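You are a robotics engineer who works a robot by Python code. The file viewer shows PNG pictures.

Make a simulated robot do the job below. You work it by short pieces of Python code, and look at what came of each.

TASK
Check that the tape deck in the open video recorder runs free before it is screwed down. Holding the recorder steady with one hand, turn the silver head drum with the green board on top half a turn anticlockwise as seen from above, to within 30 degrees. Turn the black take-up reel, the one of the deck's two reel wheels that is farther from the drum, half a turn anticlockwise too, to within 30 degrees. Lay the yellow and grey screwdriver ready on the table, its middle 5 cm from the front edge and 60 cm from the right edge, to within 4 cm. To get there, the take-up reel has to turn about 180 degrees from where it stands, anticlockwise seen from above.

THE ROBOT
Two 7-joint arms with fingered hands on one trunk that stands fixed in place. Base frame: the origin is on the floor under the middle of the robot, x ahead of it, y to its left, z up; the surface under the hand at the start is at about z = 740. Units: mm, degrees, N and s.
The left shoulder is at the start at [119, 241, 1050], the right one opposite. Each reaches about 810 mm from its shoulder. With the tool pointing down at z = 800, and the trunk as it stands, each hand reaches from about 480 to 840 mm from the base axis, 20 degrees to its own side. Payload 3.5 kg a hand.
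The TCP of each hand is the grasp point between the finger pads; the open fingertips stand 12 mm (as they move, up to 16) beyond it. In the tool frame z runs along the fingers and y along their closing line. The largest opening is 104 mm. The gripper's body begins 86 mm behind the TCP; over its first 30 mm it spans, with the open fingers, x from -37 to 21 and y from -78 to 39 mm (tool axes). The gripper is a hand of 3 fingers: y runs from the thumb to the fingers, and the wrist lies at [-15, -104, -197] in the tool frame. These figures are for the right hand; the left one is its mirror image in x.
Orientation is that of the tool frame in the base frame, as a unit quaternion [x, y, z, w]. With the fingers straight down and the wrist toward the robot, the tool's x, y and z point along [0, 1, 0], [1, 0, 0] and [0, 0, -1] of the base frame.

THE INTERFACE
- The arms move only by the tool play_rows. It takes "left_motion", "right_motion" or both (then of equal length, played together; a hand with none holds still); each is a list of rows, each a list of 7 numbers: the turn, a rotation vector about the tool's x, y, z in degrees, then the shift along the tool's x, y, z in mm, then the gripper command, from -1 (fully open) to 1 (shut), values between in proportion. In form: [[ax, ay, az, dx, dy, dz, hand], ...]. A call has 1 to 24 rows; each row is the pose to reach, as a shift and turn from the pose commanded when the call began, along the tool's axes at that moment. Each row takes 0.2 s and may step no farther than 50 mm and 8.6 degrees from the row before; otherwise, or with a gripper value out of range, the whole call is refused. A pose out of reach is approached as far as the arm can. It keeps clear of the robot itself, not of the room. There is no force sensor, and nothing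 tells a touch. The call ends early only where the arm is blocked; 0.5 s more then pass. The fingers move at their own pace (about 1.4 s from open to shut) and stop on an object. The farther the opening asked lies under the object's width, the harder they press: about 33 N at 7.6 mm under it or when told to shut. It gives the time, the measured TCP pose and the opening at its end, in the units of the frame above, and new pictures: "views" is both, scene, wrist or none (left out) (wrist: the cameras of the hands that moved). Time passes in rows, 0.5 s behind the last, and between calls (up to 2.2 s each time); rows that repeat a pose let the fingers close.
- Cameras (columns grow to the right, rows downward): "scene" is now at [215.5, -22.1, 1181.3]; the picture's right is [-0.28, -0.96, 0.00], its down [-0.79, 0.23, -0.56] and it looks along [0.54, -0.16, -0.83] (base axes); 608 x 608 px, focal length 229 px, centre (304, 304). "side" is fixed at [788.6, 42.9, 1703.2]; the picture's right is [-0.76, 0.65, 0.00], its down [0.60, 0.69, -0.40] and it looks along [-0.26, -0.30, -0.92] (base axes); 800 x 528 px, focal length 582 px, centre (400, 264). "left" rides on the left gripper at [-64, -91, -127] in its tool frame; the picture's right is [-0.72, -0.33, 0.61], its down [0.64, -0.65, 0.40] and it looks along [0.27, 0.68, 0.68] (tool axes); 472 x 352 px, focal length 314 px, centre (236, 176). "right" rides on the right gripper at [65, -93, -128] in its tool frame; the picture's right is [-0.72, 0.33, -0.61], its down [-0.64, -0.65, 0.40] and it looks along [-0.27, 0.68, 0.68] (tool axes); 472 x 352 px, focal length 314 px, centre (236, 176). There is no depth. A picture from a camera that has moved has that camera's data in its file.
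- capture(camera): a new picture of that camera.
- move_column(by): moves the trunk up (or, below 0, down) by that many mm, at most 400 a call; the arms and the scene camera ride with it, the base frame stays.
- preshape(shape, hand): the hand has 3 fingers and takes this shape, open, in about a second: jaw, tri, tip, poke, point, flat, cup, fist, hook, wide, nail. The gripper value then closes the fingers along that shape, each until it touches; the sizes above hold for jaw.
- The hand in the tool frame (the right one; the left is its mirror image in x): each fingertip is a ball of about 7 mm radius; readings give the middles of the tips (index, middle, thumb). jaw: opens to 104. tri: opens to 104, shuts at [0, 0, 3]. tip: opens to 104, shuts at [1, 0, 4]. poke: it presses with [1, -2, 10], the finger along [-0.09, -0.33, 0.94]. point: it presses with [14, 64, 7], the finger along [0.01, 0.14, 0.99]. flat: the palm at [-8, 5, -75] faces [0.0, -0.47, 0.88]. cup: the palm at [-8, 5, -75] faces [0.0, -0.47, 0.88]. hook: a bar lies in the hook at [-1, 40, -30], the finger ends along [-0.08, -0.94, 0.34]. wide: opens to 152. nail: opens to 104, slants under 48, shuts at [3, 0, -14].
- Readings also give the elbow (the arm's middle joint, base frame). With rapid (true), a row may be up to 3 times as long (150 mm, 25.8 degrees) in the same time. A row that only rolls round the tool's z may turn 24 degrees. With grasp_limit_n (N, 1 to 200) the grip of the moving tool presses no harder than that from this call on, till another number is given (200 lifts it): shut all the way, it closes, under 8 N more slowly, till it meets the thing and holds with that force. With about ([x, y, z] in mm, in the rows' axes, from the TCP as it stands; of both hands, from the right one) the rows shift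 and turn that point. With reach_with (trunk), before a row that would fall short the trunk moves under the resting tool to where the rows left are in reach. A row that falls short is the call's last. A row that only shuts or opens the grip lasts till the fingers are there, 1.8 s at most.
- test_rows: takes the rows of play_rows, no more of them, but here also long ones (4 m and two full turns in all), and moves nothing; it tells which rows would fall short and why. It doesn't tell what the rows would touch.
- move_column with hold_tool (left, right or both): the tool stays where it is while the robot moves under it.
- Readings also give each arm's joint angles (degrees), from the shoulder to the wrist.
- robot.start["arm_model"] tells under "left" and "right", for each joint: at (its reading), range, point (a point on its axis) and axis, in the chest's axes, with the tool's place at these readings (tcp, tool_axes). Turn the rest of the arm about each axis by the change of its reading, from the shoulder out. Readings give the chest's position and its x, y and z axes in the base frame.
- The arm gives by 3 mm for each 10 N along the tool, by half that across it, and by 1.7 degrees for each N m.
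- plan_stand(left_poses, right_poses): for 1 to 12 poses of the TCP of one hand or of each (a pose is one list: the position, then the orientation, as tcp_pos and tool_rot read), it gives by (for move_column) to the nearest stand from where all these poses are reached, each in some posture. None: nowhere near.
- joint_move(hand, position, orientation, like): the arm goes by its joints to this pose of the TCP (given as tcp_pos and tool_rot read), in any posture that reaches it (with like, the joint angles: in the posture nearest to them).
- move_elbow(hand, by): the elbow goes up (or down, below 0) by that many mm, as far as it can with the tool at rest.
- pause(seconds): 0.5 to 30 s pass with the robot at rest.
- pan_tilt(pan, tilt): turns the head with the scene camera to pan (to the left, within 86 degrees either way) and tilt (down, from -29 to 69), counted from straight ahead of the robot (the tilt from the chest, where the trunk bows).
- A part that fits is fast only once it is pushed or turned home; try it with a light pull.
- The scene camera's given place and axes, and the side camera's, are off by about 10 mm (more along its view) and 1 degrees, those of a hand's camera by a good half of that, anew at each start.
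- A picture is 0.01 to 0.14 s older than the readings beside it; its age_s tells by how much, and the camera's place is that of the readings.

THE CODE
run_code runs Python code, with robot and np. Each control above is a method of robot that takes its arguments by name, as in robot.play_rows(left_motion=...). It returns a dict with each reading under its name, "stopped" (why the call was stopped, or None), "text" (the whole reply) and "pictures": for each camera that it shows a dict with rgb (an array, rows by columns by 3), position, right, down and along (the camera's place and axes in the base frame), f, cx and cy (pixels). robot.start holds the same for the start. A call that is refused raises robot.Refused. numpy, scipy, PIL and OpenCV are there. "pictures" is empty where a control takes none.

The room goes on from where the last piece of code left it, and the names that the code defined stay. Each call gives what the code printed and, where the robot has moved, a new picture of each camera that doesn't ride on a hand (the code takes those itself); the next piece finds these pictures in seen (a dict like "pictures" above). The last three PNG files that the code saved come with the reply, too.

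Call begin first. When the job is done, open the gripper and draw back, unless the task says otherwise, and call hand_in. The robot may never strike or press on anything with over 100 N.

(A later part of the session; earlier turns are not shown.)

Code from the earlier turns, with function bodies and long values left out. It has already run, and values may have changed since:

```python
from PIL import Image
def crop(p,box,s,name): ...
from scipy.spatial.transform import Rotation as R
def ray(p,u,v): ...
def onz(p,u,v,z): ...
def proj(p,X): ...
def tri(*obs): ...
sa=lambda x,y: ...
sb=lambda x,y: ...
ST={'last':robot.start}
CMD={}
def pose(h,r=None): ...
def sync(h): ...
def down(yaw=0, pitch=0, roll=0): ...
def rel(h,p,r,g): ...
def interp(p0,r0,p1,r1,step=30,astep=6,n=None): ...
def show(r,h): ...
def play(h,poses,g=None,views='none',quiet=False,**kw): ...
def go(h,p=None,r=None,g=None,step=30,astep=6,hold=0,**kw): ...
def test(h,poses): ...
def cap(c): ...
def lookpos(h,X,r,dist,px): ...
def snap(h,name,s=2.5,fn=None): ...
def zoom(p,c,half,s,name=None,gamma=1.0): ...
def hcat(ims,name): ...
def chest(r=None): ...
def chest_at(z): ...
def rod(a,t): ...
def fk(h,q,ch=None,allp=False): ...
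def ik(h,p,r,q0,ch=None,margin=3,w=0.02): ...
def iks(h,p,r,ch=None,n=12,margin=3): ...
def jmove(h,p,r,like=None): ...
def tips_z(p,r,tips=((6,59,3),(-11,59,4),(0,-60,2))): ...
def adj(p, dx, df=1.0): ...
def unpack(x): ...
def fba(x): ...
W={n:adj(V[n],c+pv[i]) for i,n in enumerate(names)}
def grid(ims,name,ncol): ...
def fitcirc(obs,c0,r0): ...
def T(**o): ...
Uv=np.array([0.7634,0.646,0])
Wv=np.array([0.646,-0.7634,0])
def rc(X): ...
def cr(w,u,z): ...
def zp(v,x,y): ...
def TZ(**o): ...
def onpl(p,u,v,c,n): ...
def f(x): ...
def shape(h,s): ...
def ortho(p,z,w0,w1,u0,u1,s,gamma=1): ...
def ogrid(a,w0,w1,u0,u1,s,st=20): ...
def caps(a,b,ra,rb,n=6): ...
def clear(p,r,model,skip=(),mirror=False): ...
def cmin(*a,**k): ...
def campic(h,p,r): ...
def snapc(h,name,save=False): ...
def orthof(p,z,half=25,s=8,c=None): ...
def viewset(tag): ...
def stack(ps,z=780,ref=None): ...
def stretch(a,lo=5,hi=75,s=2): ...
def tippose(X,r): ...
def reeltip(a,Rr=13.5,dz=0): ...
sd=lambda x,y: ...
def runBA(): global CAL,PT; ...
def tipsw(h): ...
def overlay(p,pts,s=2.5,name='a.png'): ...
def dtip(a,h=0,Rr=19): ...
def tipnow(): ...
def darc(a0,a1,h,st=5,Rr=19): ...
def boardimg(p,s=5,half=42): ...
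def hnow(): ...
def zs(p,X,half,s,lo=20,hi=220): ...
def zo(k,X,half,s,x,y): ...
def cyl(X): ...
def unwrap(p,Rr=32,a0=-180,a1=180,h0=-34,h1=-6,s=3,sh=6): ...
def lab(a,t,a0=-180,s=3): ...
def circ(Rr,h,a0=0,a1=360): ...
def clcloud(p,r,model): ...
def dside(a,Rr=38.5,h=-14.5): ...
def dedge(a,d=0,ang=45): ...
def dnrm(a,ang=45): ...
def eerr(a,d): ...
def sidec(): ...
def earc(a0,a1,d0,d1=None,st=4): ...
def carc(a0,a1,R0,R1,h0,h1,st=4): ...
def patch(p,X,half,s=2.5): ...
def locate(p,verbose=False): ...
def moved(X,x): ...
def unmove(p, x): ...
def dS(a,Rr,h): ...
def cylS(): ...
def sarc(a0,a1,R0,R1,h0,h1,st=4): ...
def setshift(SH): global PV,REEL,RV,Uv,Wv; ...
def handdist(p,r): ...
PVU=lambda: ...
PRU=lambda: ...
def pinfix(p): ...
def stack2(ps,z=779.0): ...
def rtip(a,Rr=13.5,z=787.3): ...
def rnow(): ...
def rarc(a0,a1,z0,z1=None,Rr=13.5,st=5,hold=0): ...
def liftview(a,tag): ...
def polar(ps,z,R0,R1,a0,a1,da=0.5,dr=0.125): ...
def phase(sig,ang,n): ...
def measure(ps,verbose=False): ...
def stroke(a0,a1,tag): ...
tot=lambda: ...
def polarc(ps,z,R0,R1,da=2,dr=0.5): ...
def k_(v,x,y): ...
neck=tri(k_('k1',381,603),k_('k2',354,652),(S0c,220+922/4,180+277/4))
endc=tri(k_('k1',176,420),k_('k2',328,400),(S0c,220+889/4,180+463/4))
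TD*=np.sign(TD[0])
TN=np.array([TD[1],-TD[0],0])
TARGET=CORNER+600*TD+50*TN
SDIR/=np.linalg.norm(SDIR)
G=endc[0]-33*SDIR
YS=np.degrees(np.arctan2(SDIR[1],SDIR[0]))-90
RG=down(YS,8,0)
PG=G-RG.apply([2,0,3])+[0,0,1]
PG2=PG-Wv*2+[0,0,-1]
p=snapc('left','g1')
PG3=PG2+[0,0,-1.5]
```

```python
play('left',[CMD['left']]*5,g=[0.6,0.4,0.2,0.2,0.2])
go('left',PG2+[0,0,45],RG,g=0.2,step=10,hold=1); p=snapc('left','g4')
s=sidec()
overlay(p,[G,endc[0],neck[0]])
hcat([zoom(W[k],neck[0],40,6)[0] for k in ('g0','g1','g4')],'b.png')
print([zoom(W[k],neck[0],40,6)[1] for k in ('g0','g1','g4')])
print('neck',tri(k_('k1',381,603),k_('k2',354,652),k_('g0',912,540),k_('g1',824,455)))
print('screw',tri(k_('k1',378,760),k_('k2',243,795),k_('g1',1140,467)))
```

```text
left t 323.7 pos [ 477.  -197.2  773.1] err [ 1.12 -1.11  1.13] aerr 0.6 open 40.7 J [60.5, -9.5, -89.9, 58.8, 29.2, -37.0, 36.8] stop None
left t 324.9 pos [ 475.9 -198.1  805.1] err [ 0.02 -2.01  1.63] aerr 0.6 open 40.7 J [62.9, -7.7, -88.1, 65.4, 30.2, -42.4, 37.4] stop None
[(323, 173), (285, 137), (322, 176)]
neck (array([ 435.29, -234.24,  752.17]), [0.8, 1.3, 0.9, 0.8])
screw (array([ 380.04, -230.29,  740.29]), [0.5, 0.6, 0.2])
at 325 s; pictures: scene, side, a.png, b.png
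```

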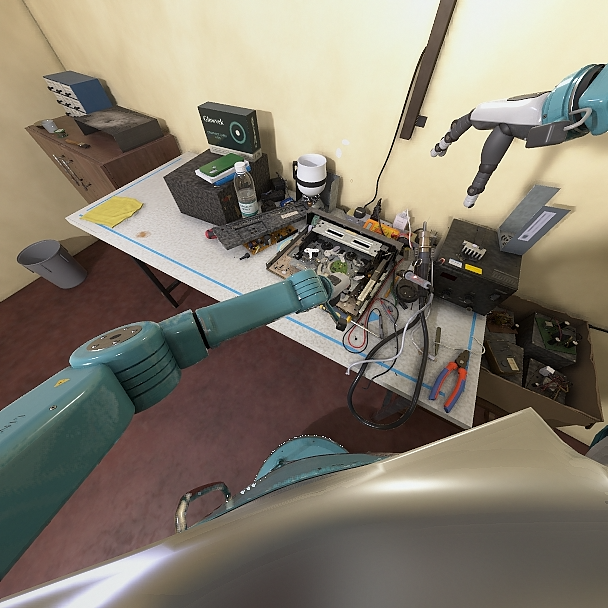

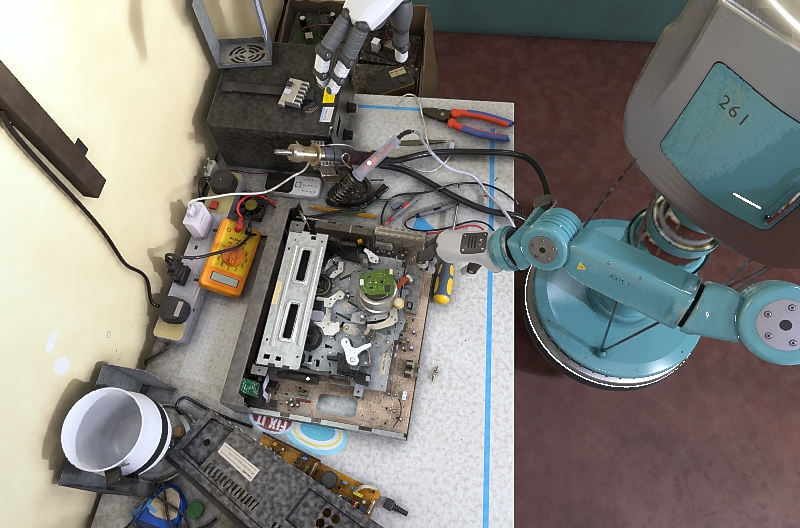

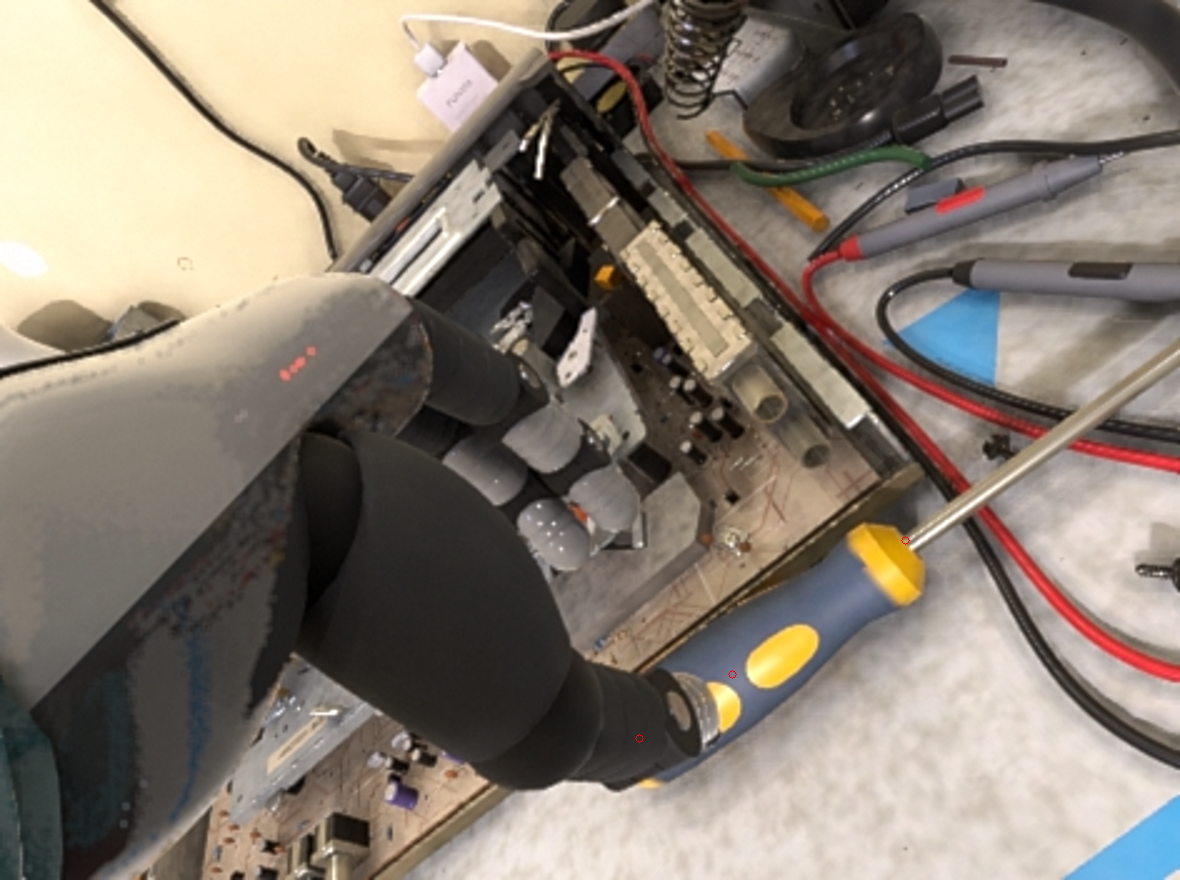

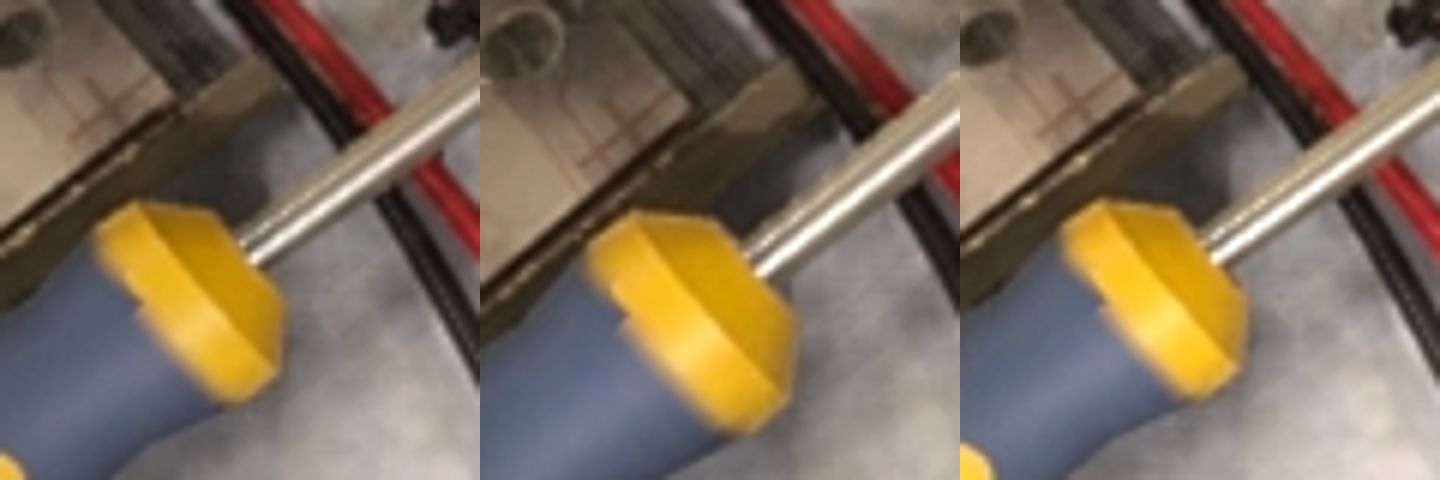

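```python
go('left',PG2+[0,0,12],RG,g=0.2,step=10,quiet=True)
go('left',PG2,RG,g=0.2,step=4)
for dz in (-3,-5.5,-7.5):
    go('left',PG2+[0,0,dz],RG,g=0.2,hold=1); print([rc(x) for x in tipsw('left')])
    if pose('left')[0][2]<753.3: break
p=snapc('left','g5'); overlay(p,list(tipsw('left')))
```

```text
left t 327.3 pos [ 477.2 -196.4  759.8] err [ 1.32 -0.31  1.33] aerr 0.4 open 40.7 J [58.8, -10.6, -89.3, 55.4, 28.6, -34.9, 35.2] stop None
left t 327.8 pos [ 477.3 -198.8  759.2] err [ 1.42 -2.71  3.73] aerr 0.7 open 40.6 J [58.6, -10.9, -89.3, 54.7, 28.4, -34.4, 35.1] stop None
[array([-180.62, -155.08,  759.35]), array([-179.63, -137.8 ,  759.19]), array([-236.74, -146.89,  751.87])]
left t 328.7 pos [ 477.4 -198.2  759. ] err [ 1.52 -2.11  6.03] aerr 1.0 open 40.2 J [58.4, -11.1, -89.2, 54.2, 28.0, -33.7, 35.1] stop None
[array([-181.57, -154.36,  760.3 ]), array([-180.86, -137.37,  758.8 ]), array([-237.08, -146.4 ,  751.47])]
left t 329.5 pos [ 477.2 -198.1  758.6] err [ 1.32 -2.01  7.63] aerr 1.0 open 41.7 J [58.4, -11.0, -89.2, 54.0, 28.6, -33.4, 34.7] stop None
[array([-181.61, -153.45,  759.01]), array([-180.17, -137.28,  761.07]), array([-237.28, -146.48,  751.07])]
at 329 s; pictures: scene, side, a.png
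```

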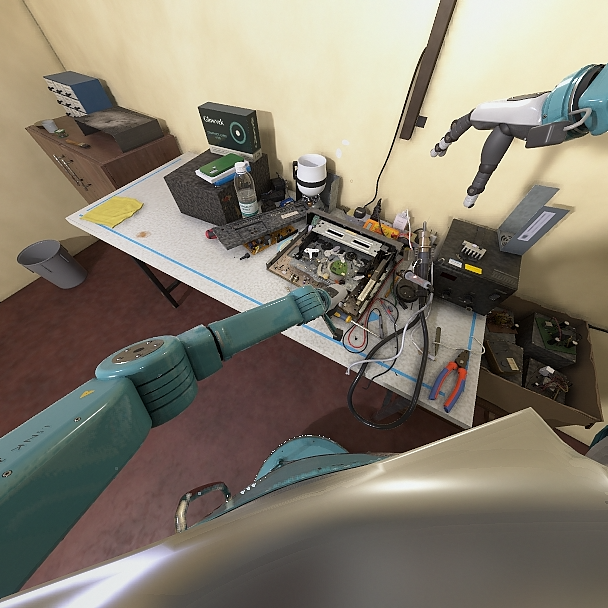

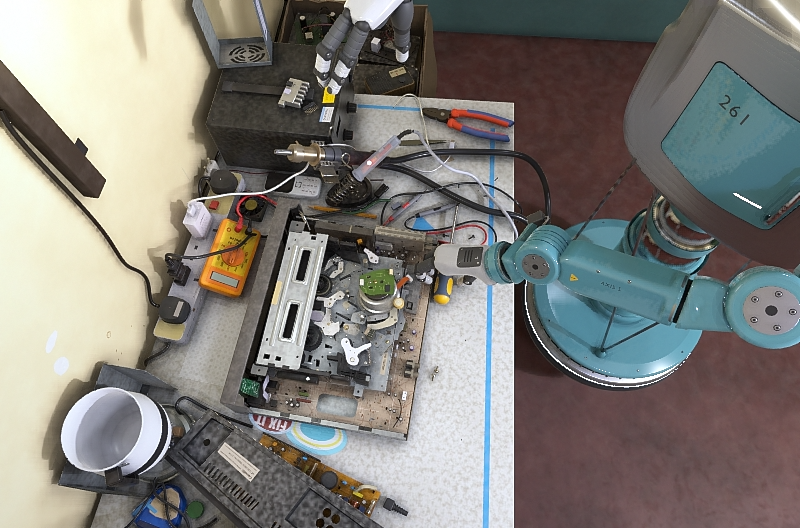

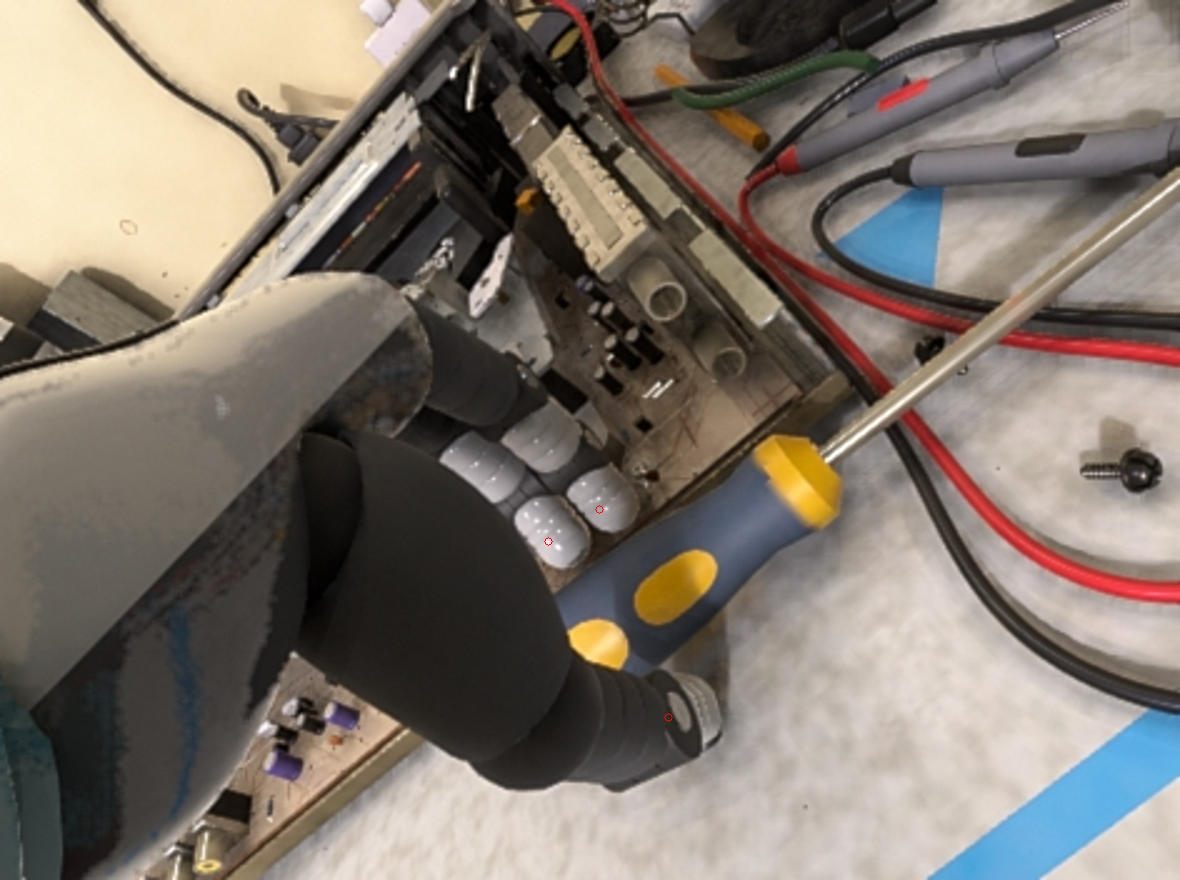

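```python
go('left',PG2+[0,0,0.5],RG,g=0.2,step=4,hold=1)
play('left',[CMD['left']]*5,g=[0.3,0.38,0.44,0.5,0.5],grasp_limit_n=6)
play('left',[CMD['left']]*2,g=0.5); print(ST['last']['left_fingertips'])
DV=-Wv*21+Uv*18
go('left',PG2+[0,0,0]+DV,RG,g=0.5,step=3,hold=1); print(ST['last']['left_fingertips'])
p=snapc('left','g6'); overlay(p,list(tipsw('left'))); print(locate(sidec()))
```

```text
left t 330.4 pos [ 476.8 -196.9  759.7] err [ 0.92 -0.81  0.73] aerr 0.4 open 41.5 J [59.6, -10.6, -90.6, 55.4, 29.8, -34.6, 35.9] stop None
left t 333.0 pos [ 476.8 -197.1  760.1] err [ 0.92 -1.01  1.13] aerr 0.4 open 26.2 J [59.7, -10.6, -90.6, 55.4, 29.8, -34.6, 35.9] stop None
left t 333.5 pos [ 476.1 -196.5  761.1] err [ 0.22 -0.41  2.13] aerr 0.4 open 24.6 J [59.7, -10.6, -90.6, 55.4, 29.9, -34.6, 35.9] stop None
[[-5.7, 19.4, 3.9], [11.0, 20.7, 4.4], [0.3, -18.4, 2.5]]
left t 335.8 pos [ 476.5 -171.2  759.3] err [ 0.76 -2.77  0.83] aerr 0.4 open 25.5 J [59.3, -4.7, -90.0, 62.8, 28.5, -36.0, 36.6] stop None
[[-6.6, 20.8, 4.0], [11.0, 20.7, 4.4], [0.3, -18.4, 2.5]]
(array([-3.91, -0.55,  0.54]), 16, np.float64(0.14939899288172487))
at 336 s; pictures: scene, side, a.png
```

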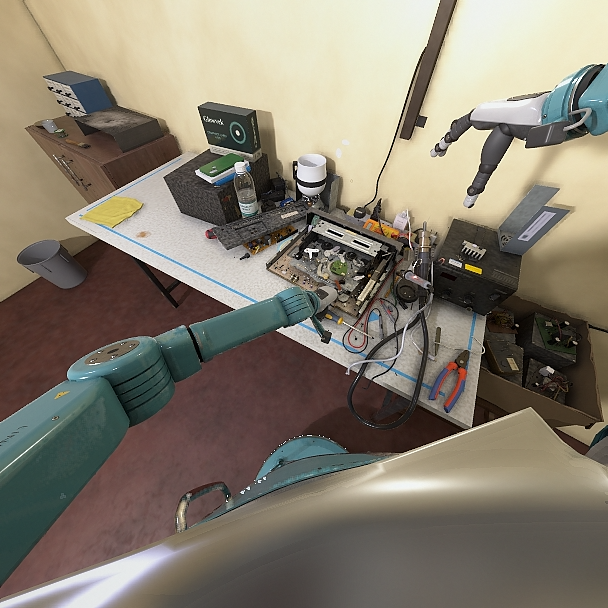

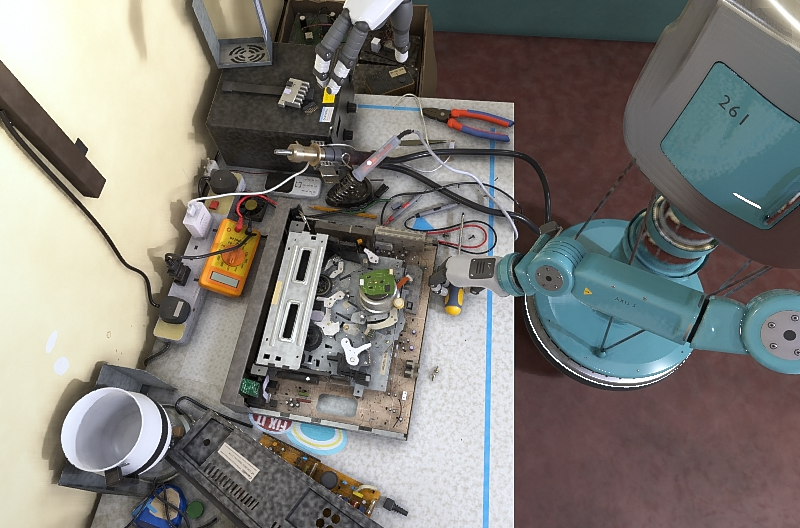

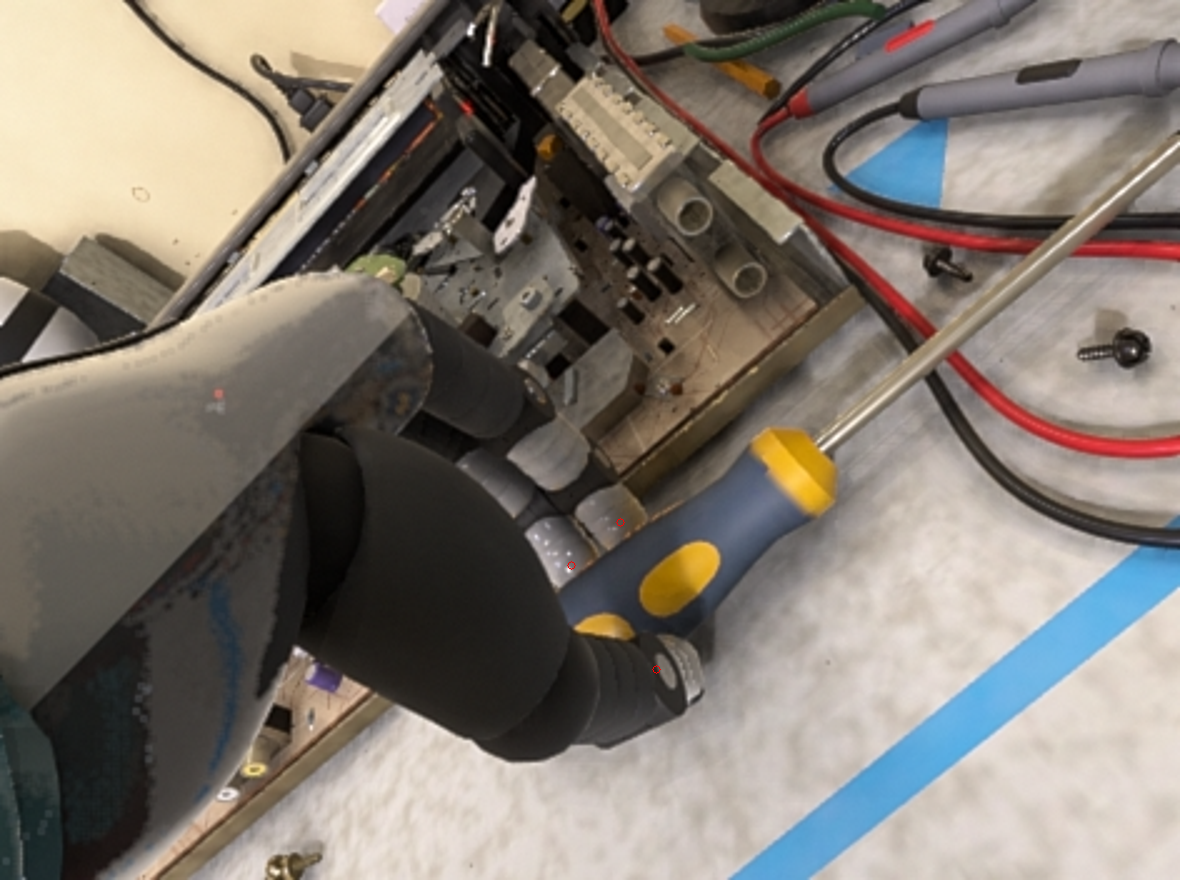

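```python
play('left',[CMD['left']]*4,g=[0.4,0.3,0.22,0.22])
mid=np.mean([tipsw('left')[:2].mean(0),tipsw('left')[2]],0); print(rc(mid))
RG2=down(YS+2,2,0)
PG4=np.array([mid[0],mid[1],0])-RG2.apply([1,0,3.5])*[1,1,0]+[-0.7,1.8,0]-SDIR*3; PG4[2]=757
go('left',PG4,RG2,g=0.22,step=3,astep=2,hold=1); print([rc(x) for x in tipsw('left')])
for z in (753,750,748):
    PG4[2]=z; go('left',PG4,RG2,g=0.22,hold=1); print([rc(x) for x in tipsw('left')])
    if pose('left')[0][2]<751 or pose('left')[0][2]-z>3.5: break
p=snapc('left','g7'); overlay(p,list(tipsw('left')))
```

```text
left t 337.8 pos [ 476.2 -170.7  758.5] err [ 0.46 -2.27  0.03] aerr 0.4 open 39.5 J [59.3, -4.8, -90.0, 62.6, 28.6, -36.0, 36.6] stop None
[-229.75 -129.07  755.19]
left t 338.9 pos [ 475.  -171.7  757.5] err [ 1.37 -0.73  0.5 ] aerr 0.1 open 39.4 J [61.3, -8.7, -90.4, 57.9, 35.6, -41.2, 33.4] stop None
[array([-202.19, -137.54,  754.92]), array([-202.06, -121.34,  755.15]), array([-258.19, -131.77,  753.27])]
left t 339.6 pos [ 474.7 -171.1  753.6] err [ 1.07 -0.13  0.6 ] aerr 0.1 open 39.4 J [60.9, -9.1, -90.5, 56.7, 35.7, -40.3, 32.9] stop None
[array([-202.84, -137.38,  751.02]), array([-202.71, -121.18,  751.25]), array([-258.84, -131.6 ,  749.37])]
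left t 340.4 pos [ 475.7 -172.9  753.3] err [ 2.07 -1.93  3.3 ] aerr 0.1 open 40.7 J [60.9, -9.4, -90.4, 55.9, 36.1, -40.1, 32.3] stop None
[array([-200.84, -137.88,  750.71]), array([-200.67, -121.68,  750.91]), array([-258.02, -133.26,  748.95])]
left t 340.9 pos [ 475.6 -173.3  753.2] err [ 1.97 -2.33  5.2 ] aerr 0.4 open 41.2 J [60.9, -9.6, -90.4, 55.5, 36.4, -40.0, 32.0] stop None
[array([-200.63, -138.32,  750.62]), array([-200.4 , -122.12,  750.81]), array([-257.79, -133.49,  748.85])]
at 341 s; pictures: scene, side, a.png
```

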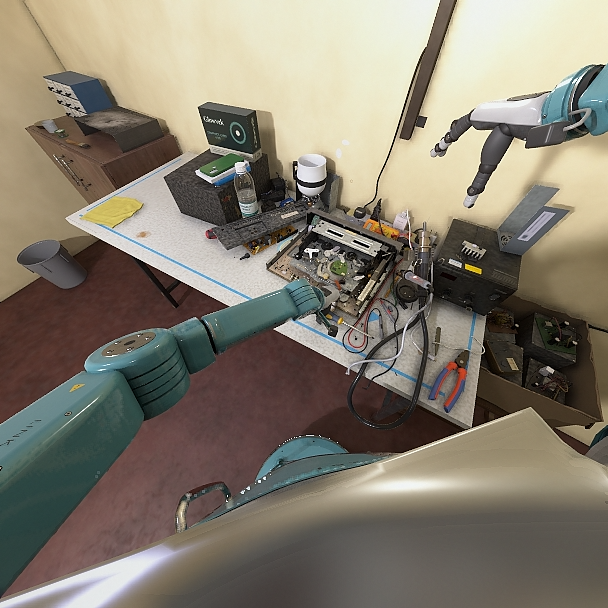

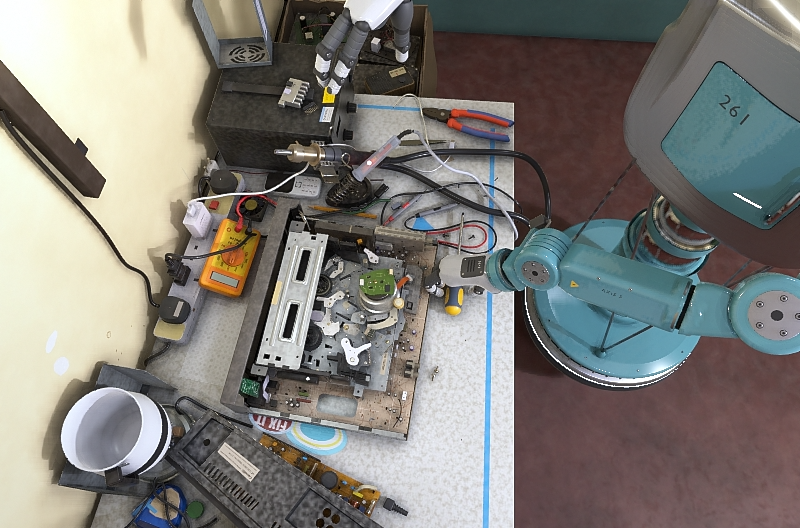

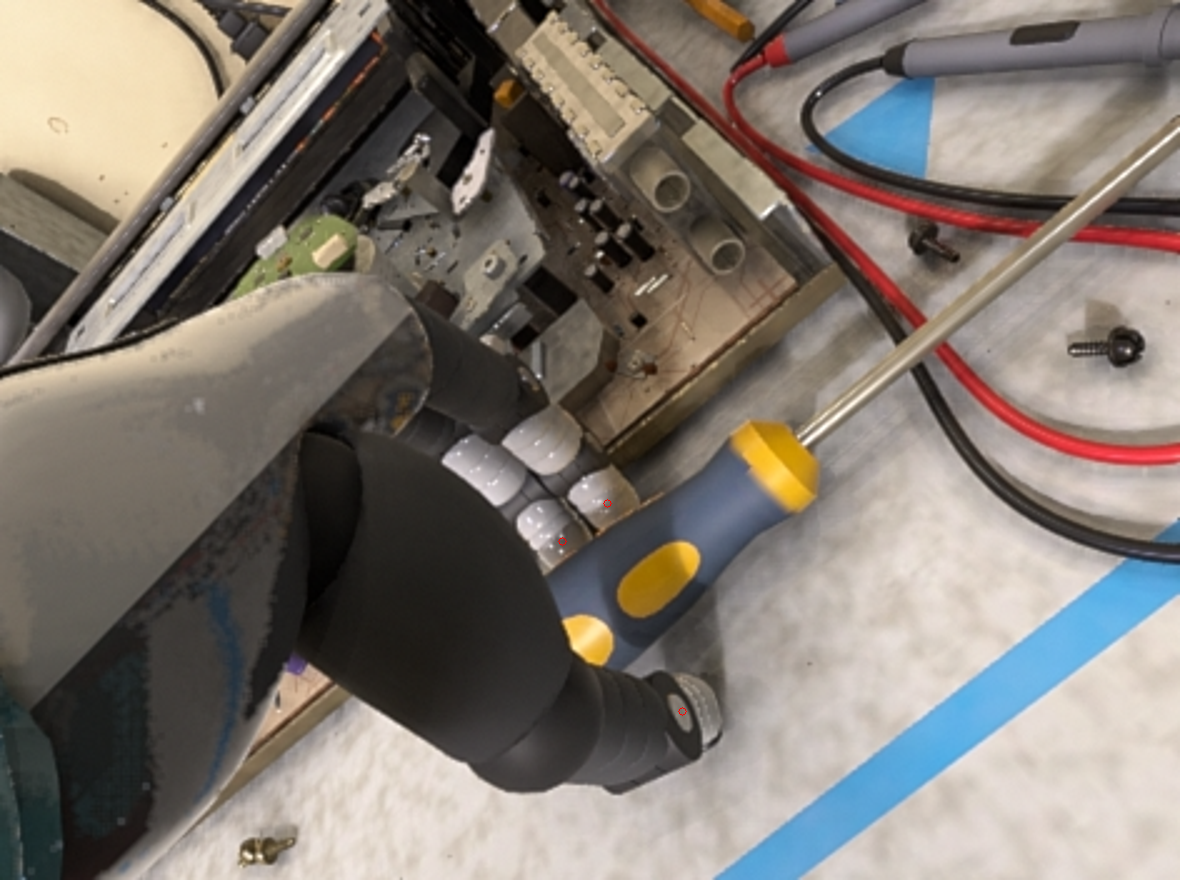

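```python
PG4[2]=753.3; go('left',PG4,RG2,g=0.22,hold=1)
play('left',[CMD['left']]*4,g=[0.35,0.5,1,1],grasp_limit_n=12)
play('left',[CMD['left']]*2,g=1); print(ST['last']['left_fingertips']); ZG=pose('left')[0][2]
snapc('left','g8')
go('left',PG4+[0,0,12],RG2,step=3,hold=1); print(ST['last']['left_fingertips'])
snapc('left','g9')
hcat([Image.fromarray(W[k]['rgb']).resize((826,616),Image.BICUBIC) for k in ('g8','g9')],'a.png')
```

```text
left t 341.6 pos [ 475.7 -172.5  753.7] err [ 2.07 -1.53  0.4 ] aerr 0.2 open 40.3 J [60.9, -9.3, -90.3, 56.3, 35.8, -40.3, 32.6] stop None
left t 343.5 pos [ 475.9 -172.4  754.1] err [ 2.27 -1.43  0.8 ] aerr 0.2 open 25.6 J [60.9, -9.3, -90.3, 56.4, 35.8, -40.3, 32.6] stop None
left t 343.9 pos [ 476.  -172.3  754. ] err [ 2.37 -1.33  0.7 ] aerr 0.2 open 25.8 J [60.9, -9.2, -90.3, 56.4, 35.8, -40.3, 32.6] stop None
[[-6.0, 19.0, 4.1], [10.5, 20.0, 3.9], [-0.4, -17.7, 1.5]]
left t 345.1 pos [ 476.5 -172.1  766. ] err [ 2.87 -1.13  0.7 ] aerr 0.2 open 25.7 J [61.9, -8.2, -89.6, 59.5, 35.8, -42.5, 33.2] stop None
[[-6.0, 19.0, 4.1], [10.5, 20.0, 3.9], [-0.4, -17.7, 1.5]]
at 345 s; pictures: scene, side, a.png
```

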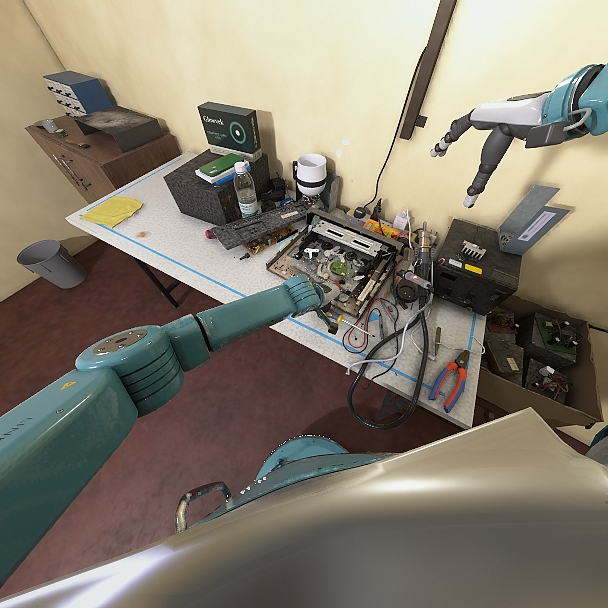

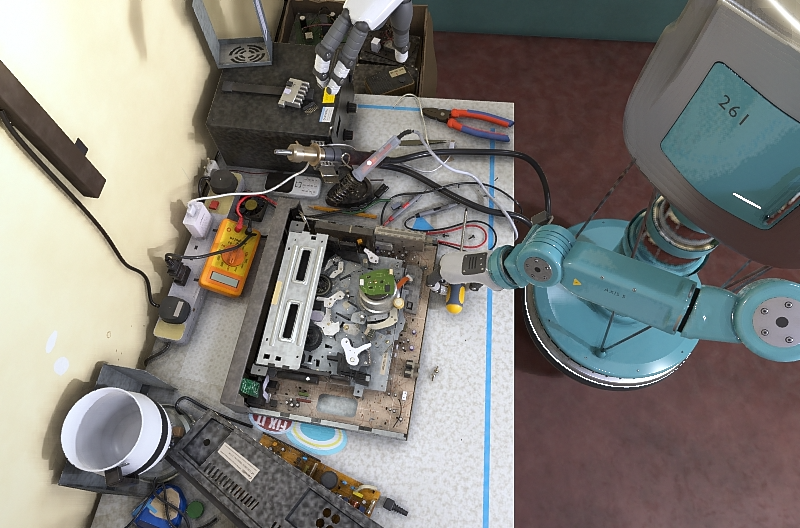

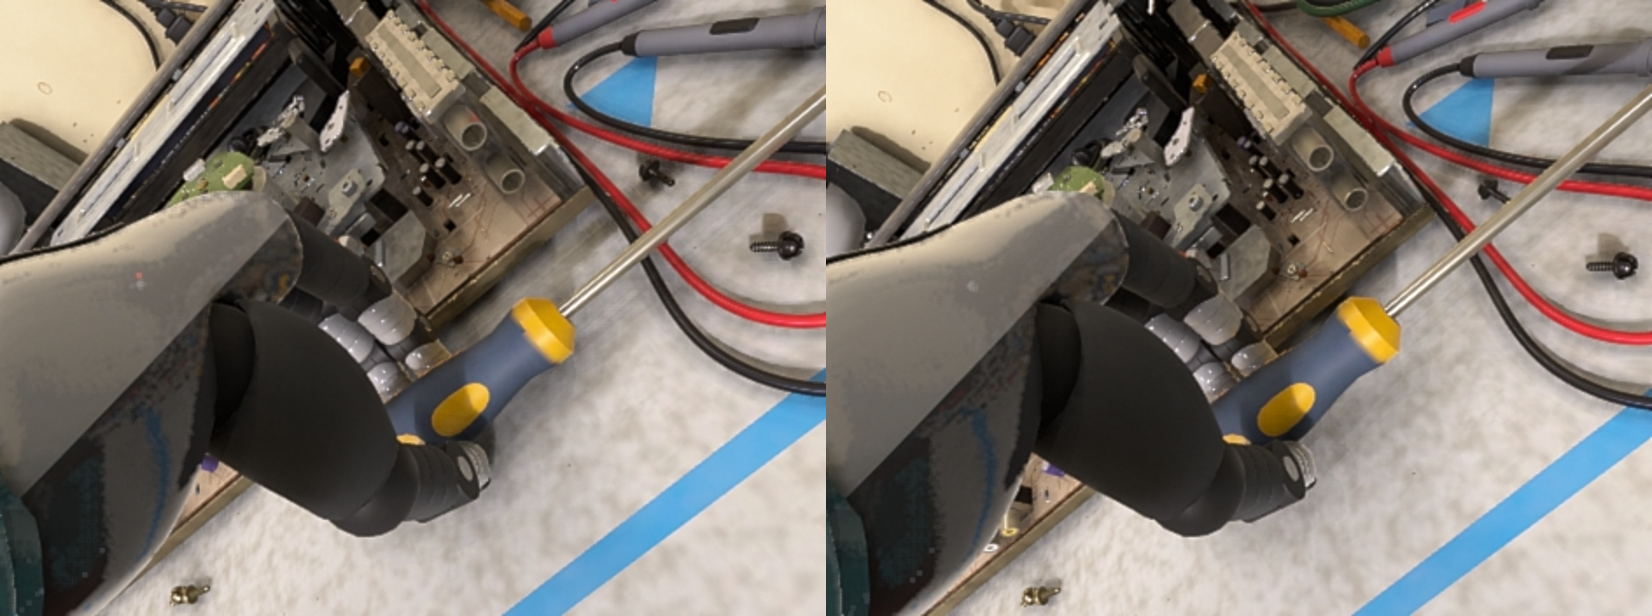

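```python
go('left',PG4+[0,0,30],RG2,step=5,hold=1)
s=sidec(); W['sideG']=s; snapc('left','g10')
im,o=zoom(s,(460,262),65,8,'a.png'); print(o)
overlay(W['g10'],[],name='b.png')
```

```text
left t 346.2 pos [ 475.6 -172.   785.1] err [ 1.97 -1.03  1.8 ] aerr 0.2 open 25.8 J [64.0, -6.8, -90.0, 63.7, 36.6, -45.1, 35.2] stop None
(395, 197)
at 346 s; pictures: scene, side, a.png, b.png
```

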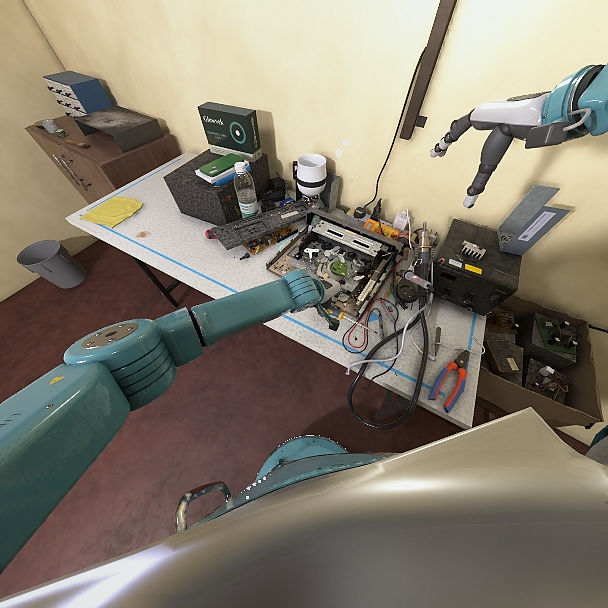

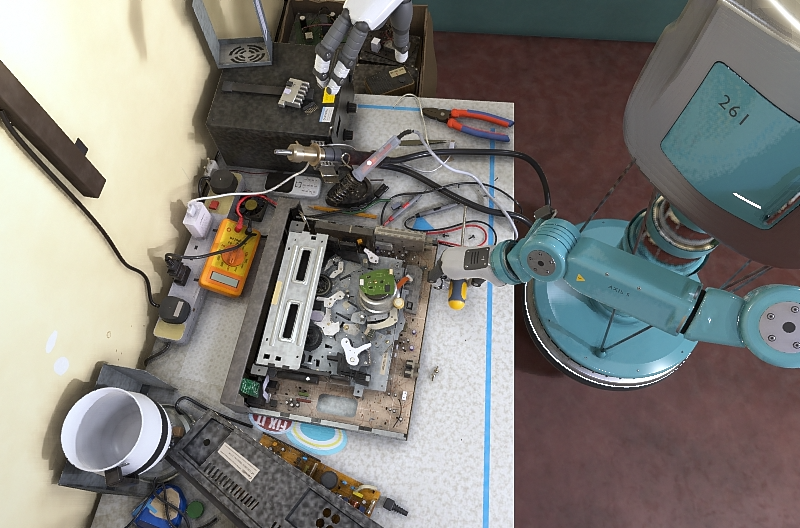

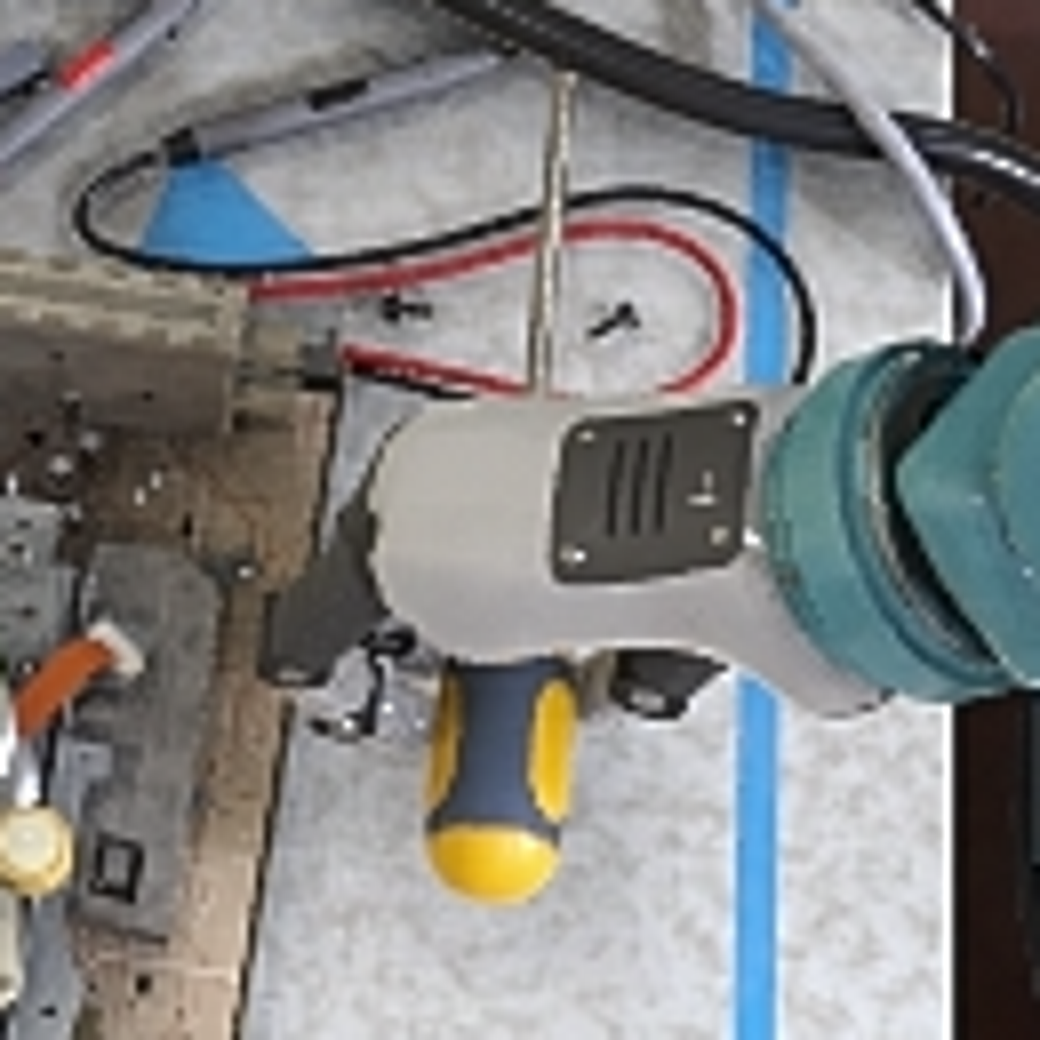

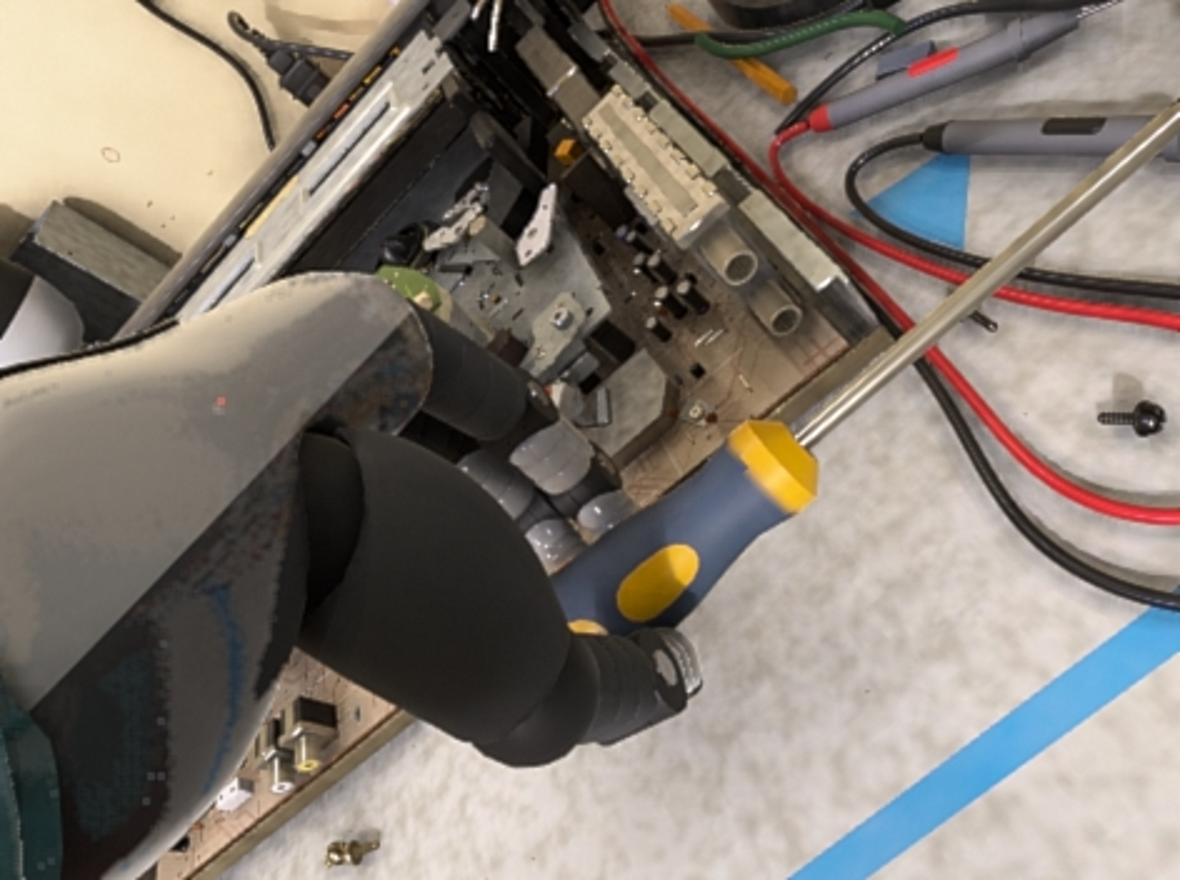

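```python
pc,rcur=pose('left')
tipS=onz(s,395+568/8,197+70/8,pc[2]-2); endS=onz(s,395+491/8,197+903/8,pc[2]+3)
print(tipS,endS,np.linalg.norm(tipS-endS))
ax=endS-tipS; ax[2]=0; L=np.linalg.norm(ax); ax/=L
midS=(tipS+endS)/2; dyaw=np.degrees(np.arctan2(TD[1],TD[0])-np.arctan2(ax[1],ax[0])); print('dyaw',dyaw,'mid from tcp',(midS-pc)@ax)
Rz=R.from_euler('z',dyaw,degrees=True); RP=Rz*RG2
PP=TARGET-7*TD+2*TN-Rz.apply(midS-pc); PP[2]=CMD['left'][0][2]; print(PP)
print(test('left',[(PP,RP),(PP-[0,0,30],RP)]))
go('left',CMD['left'][0]+TD*40,RG2,step=10,quiet=True)
go('left',PP,RP,step=14,hold=2)
s=sidec(); snapc('left','p0',True)
```

```text
[ 363.63 -270.76  783.1 ] [ 513.03 -135.76  788.1 ] 201.4242681133363
dyaw 2.7929270714525165 mid from tcp -48.612988189031825
[594.79  16.14 783.3 ]
every row is in reach
left fingertips at the last pose, as now bent (base frame): [[604.0, -2.0, 751.0], [617.0, 8.0, 752.0], [582.0, 27.0, 752.0]]
left t 350.8 pos [594.3  16.8 783.8] err [-0.49  0.66  0.5 ] aerr 0.3 open 25.2 J [68.7, 13.7, -85.5, 58.8, 65.8, -34.8, 2.0] stop None
at 351 s; pictures: scene, side, p0.png
```

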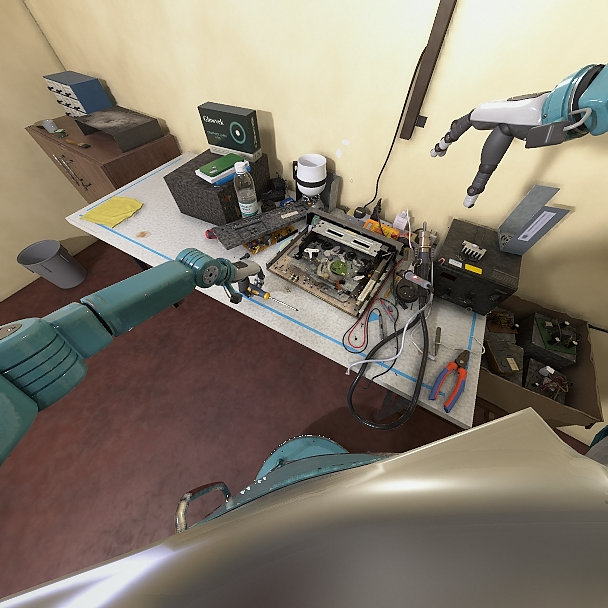

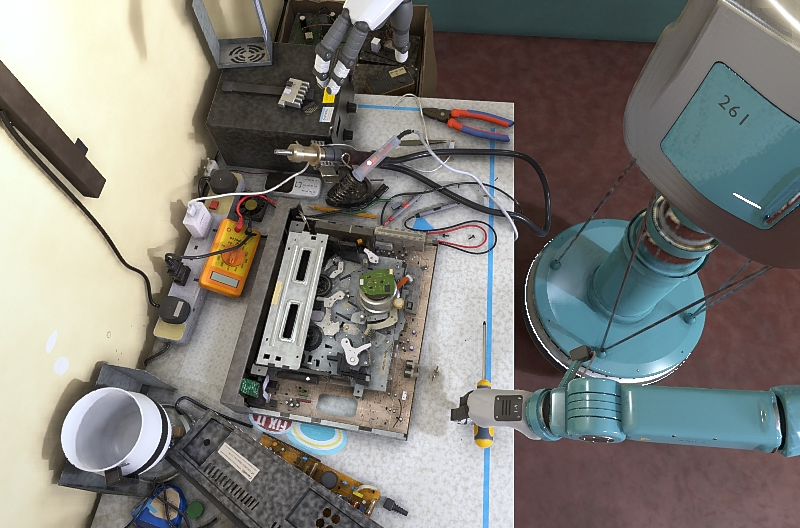

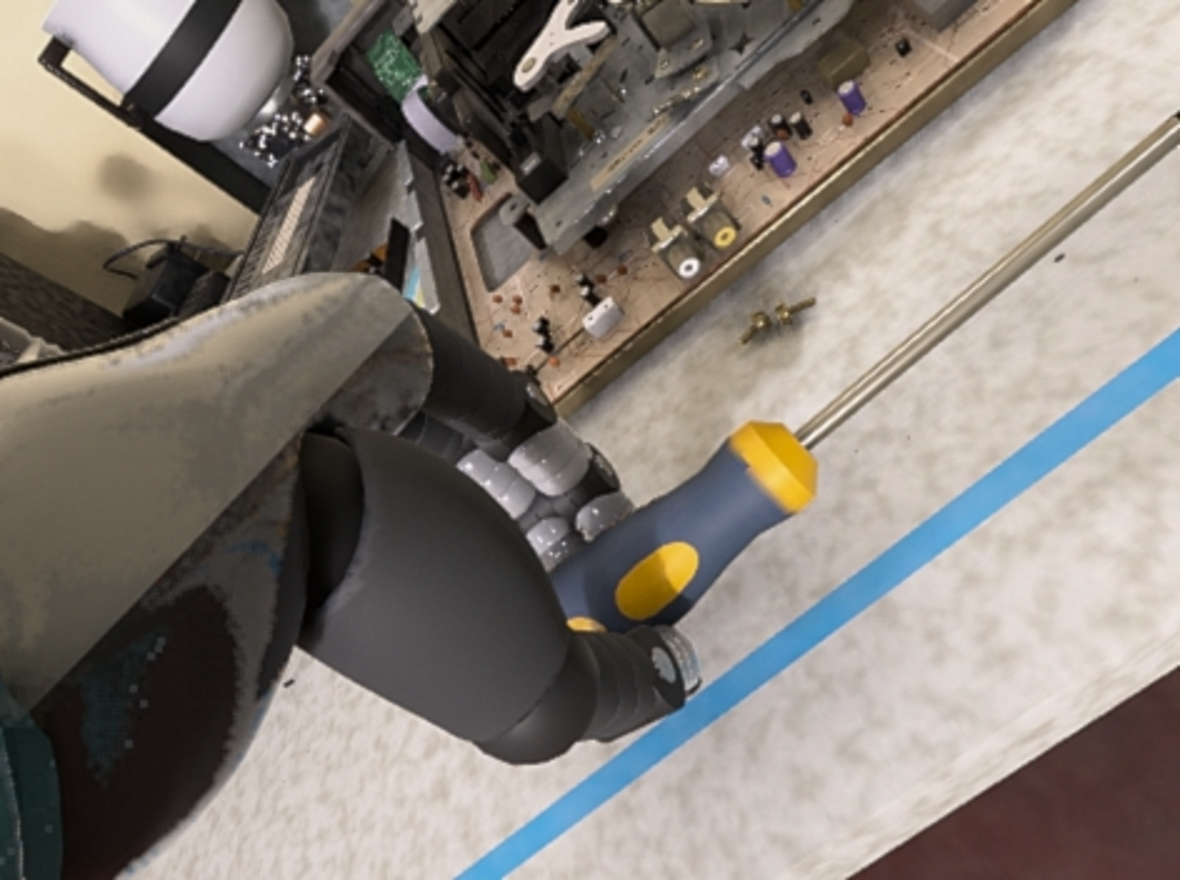

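```python
PP[2]=760; go('left',PP,RP,step=5,quiet=True)
PP[2]=753; go('left',PP,RP,step=2,hold=1)
if pose('left')[0][2]>754.8: PP[2]-=1.2; go('left',PP,RP,hold=1)
play('left',[CMD['left']]*6,g=[0.55,0.5,0.45,0.4,0.35,0.3])
play('left',[CMD['left']]*3,g=0.2); snapc('left','p1')
r=robot.pause(seconds=2); ST['last']=r; snapc('left','p2')
hcat([Image.fromarray(W[k]['rgb']).resize((826,616),Image.BICUBIC) for k in ('p1','p2')],'a.png')
```

```text
left t 353.2 pos [595.7  15.3 753.6] err [ 0.91 -0.84  0.6 ] aerr 0.3 open 24.5 J [66.8, 10.4, -87.1, 51.5, 69.6, -30.6, -3.2] stop None
left t 355.4 pos [595.9  15.4 753.7] err [ 1.11 -0.74  0.7 ] aerr 0.2 open 37.1 J [66.8, 10.4, -87.1, 51.5, 69.6, -30.6, -3.2] stop None
left t 356.3 pos [595.8  15.4 753.6] err [ 1.01 -0.74  0.6 ] aerr 0.2 open 40.8 J [66.8, 10.4, -87.1, 51.5, 69.6, -30.6, -3.2] stop None
at 358 s; pictures: scene, side, a.png
```

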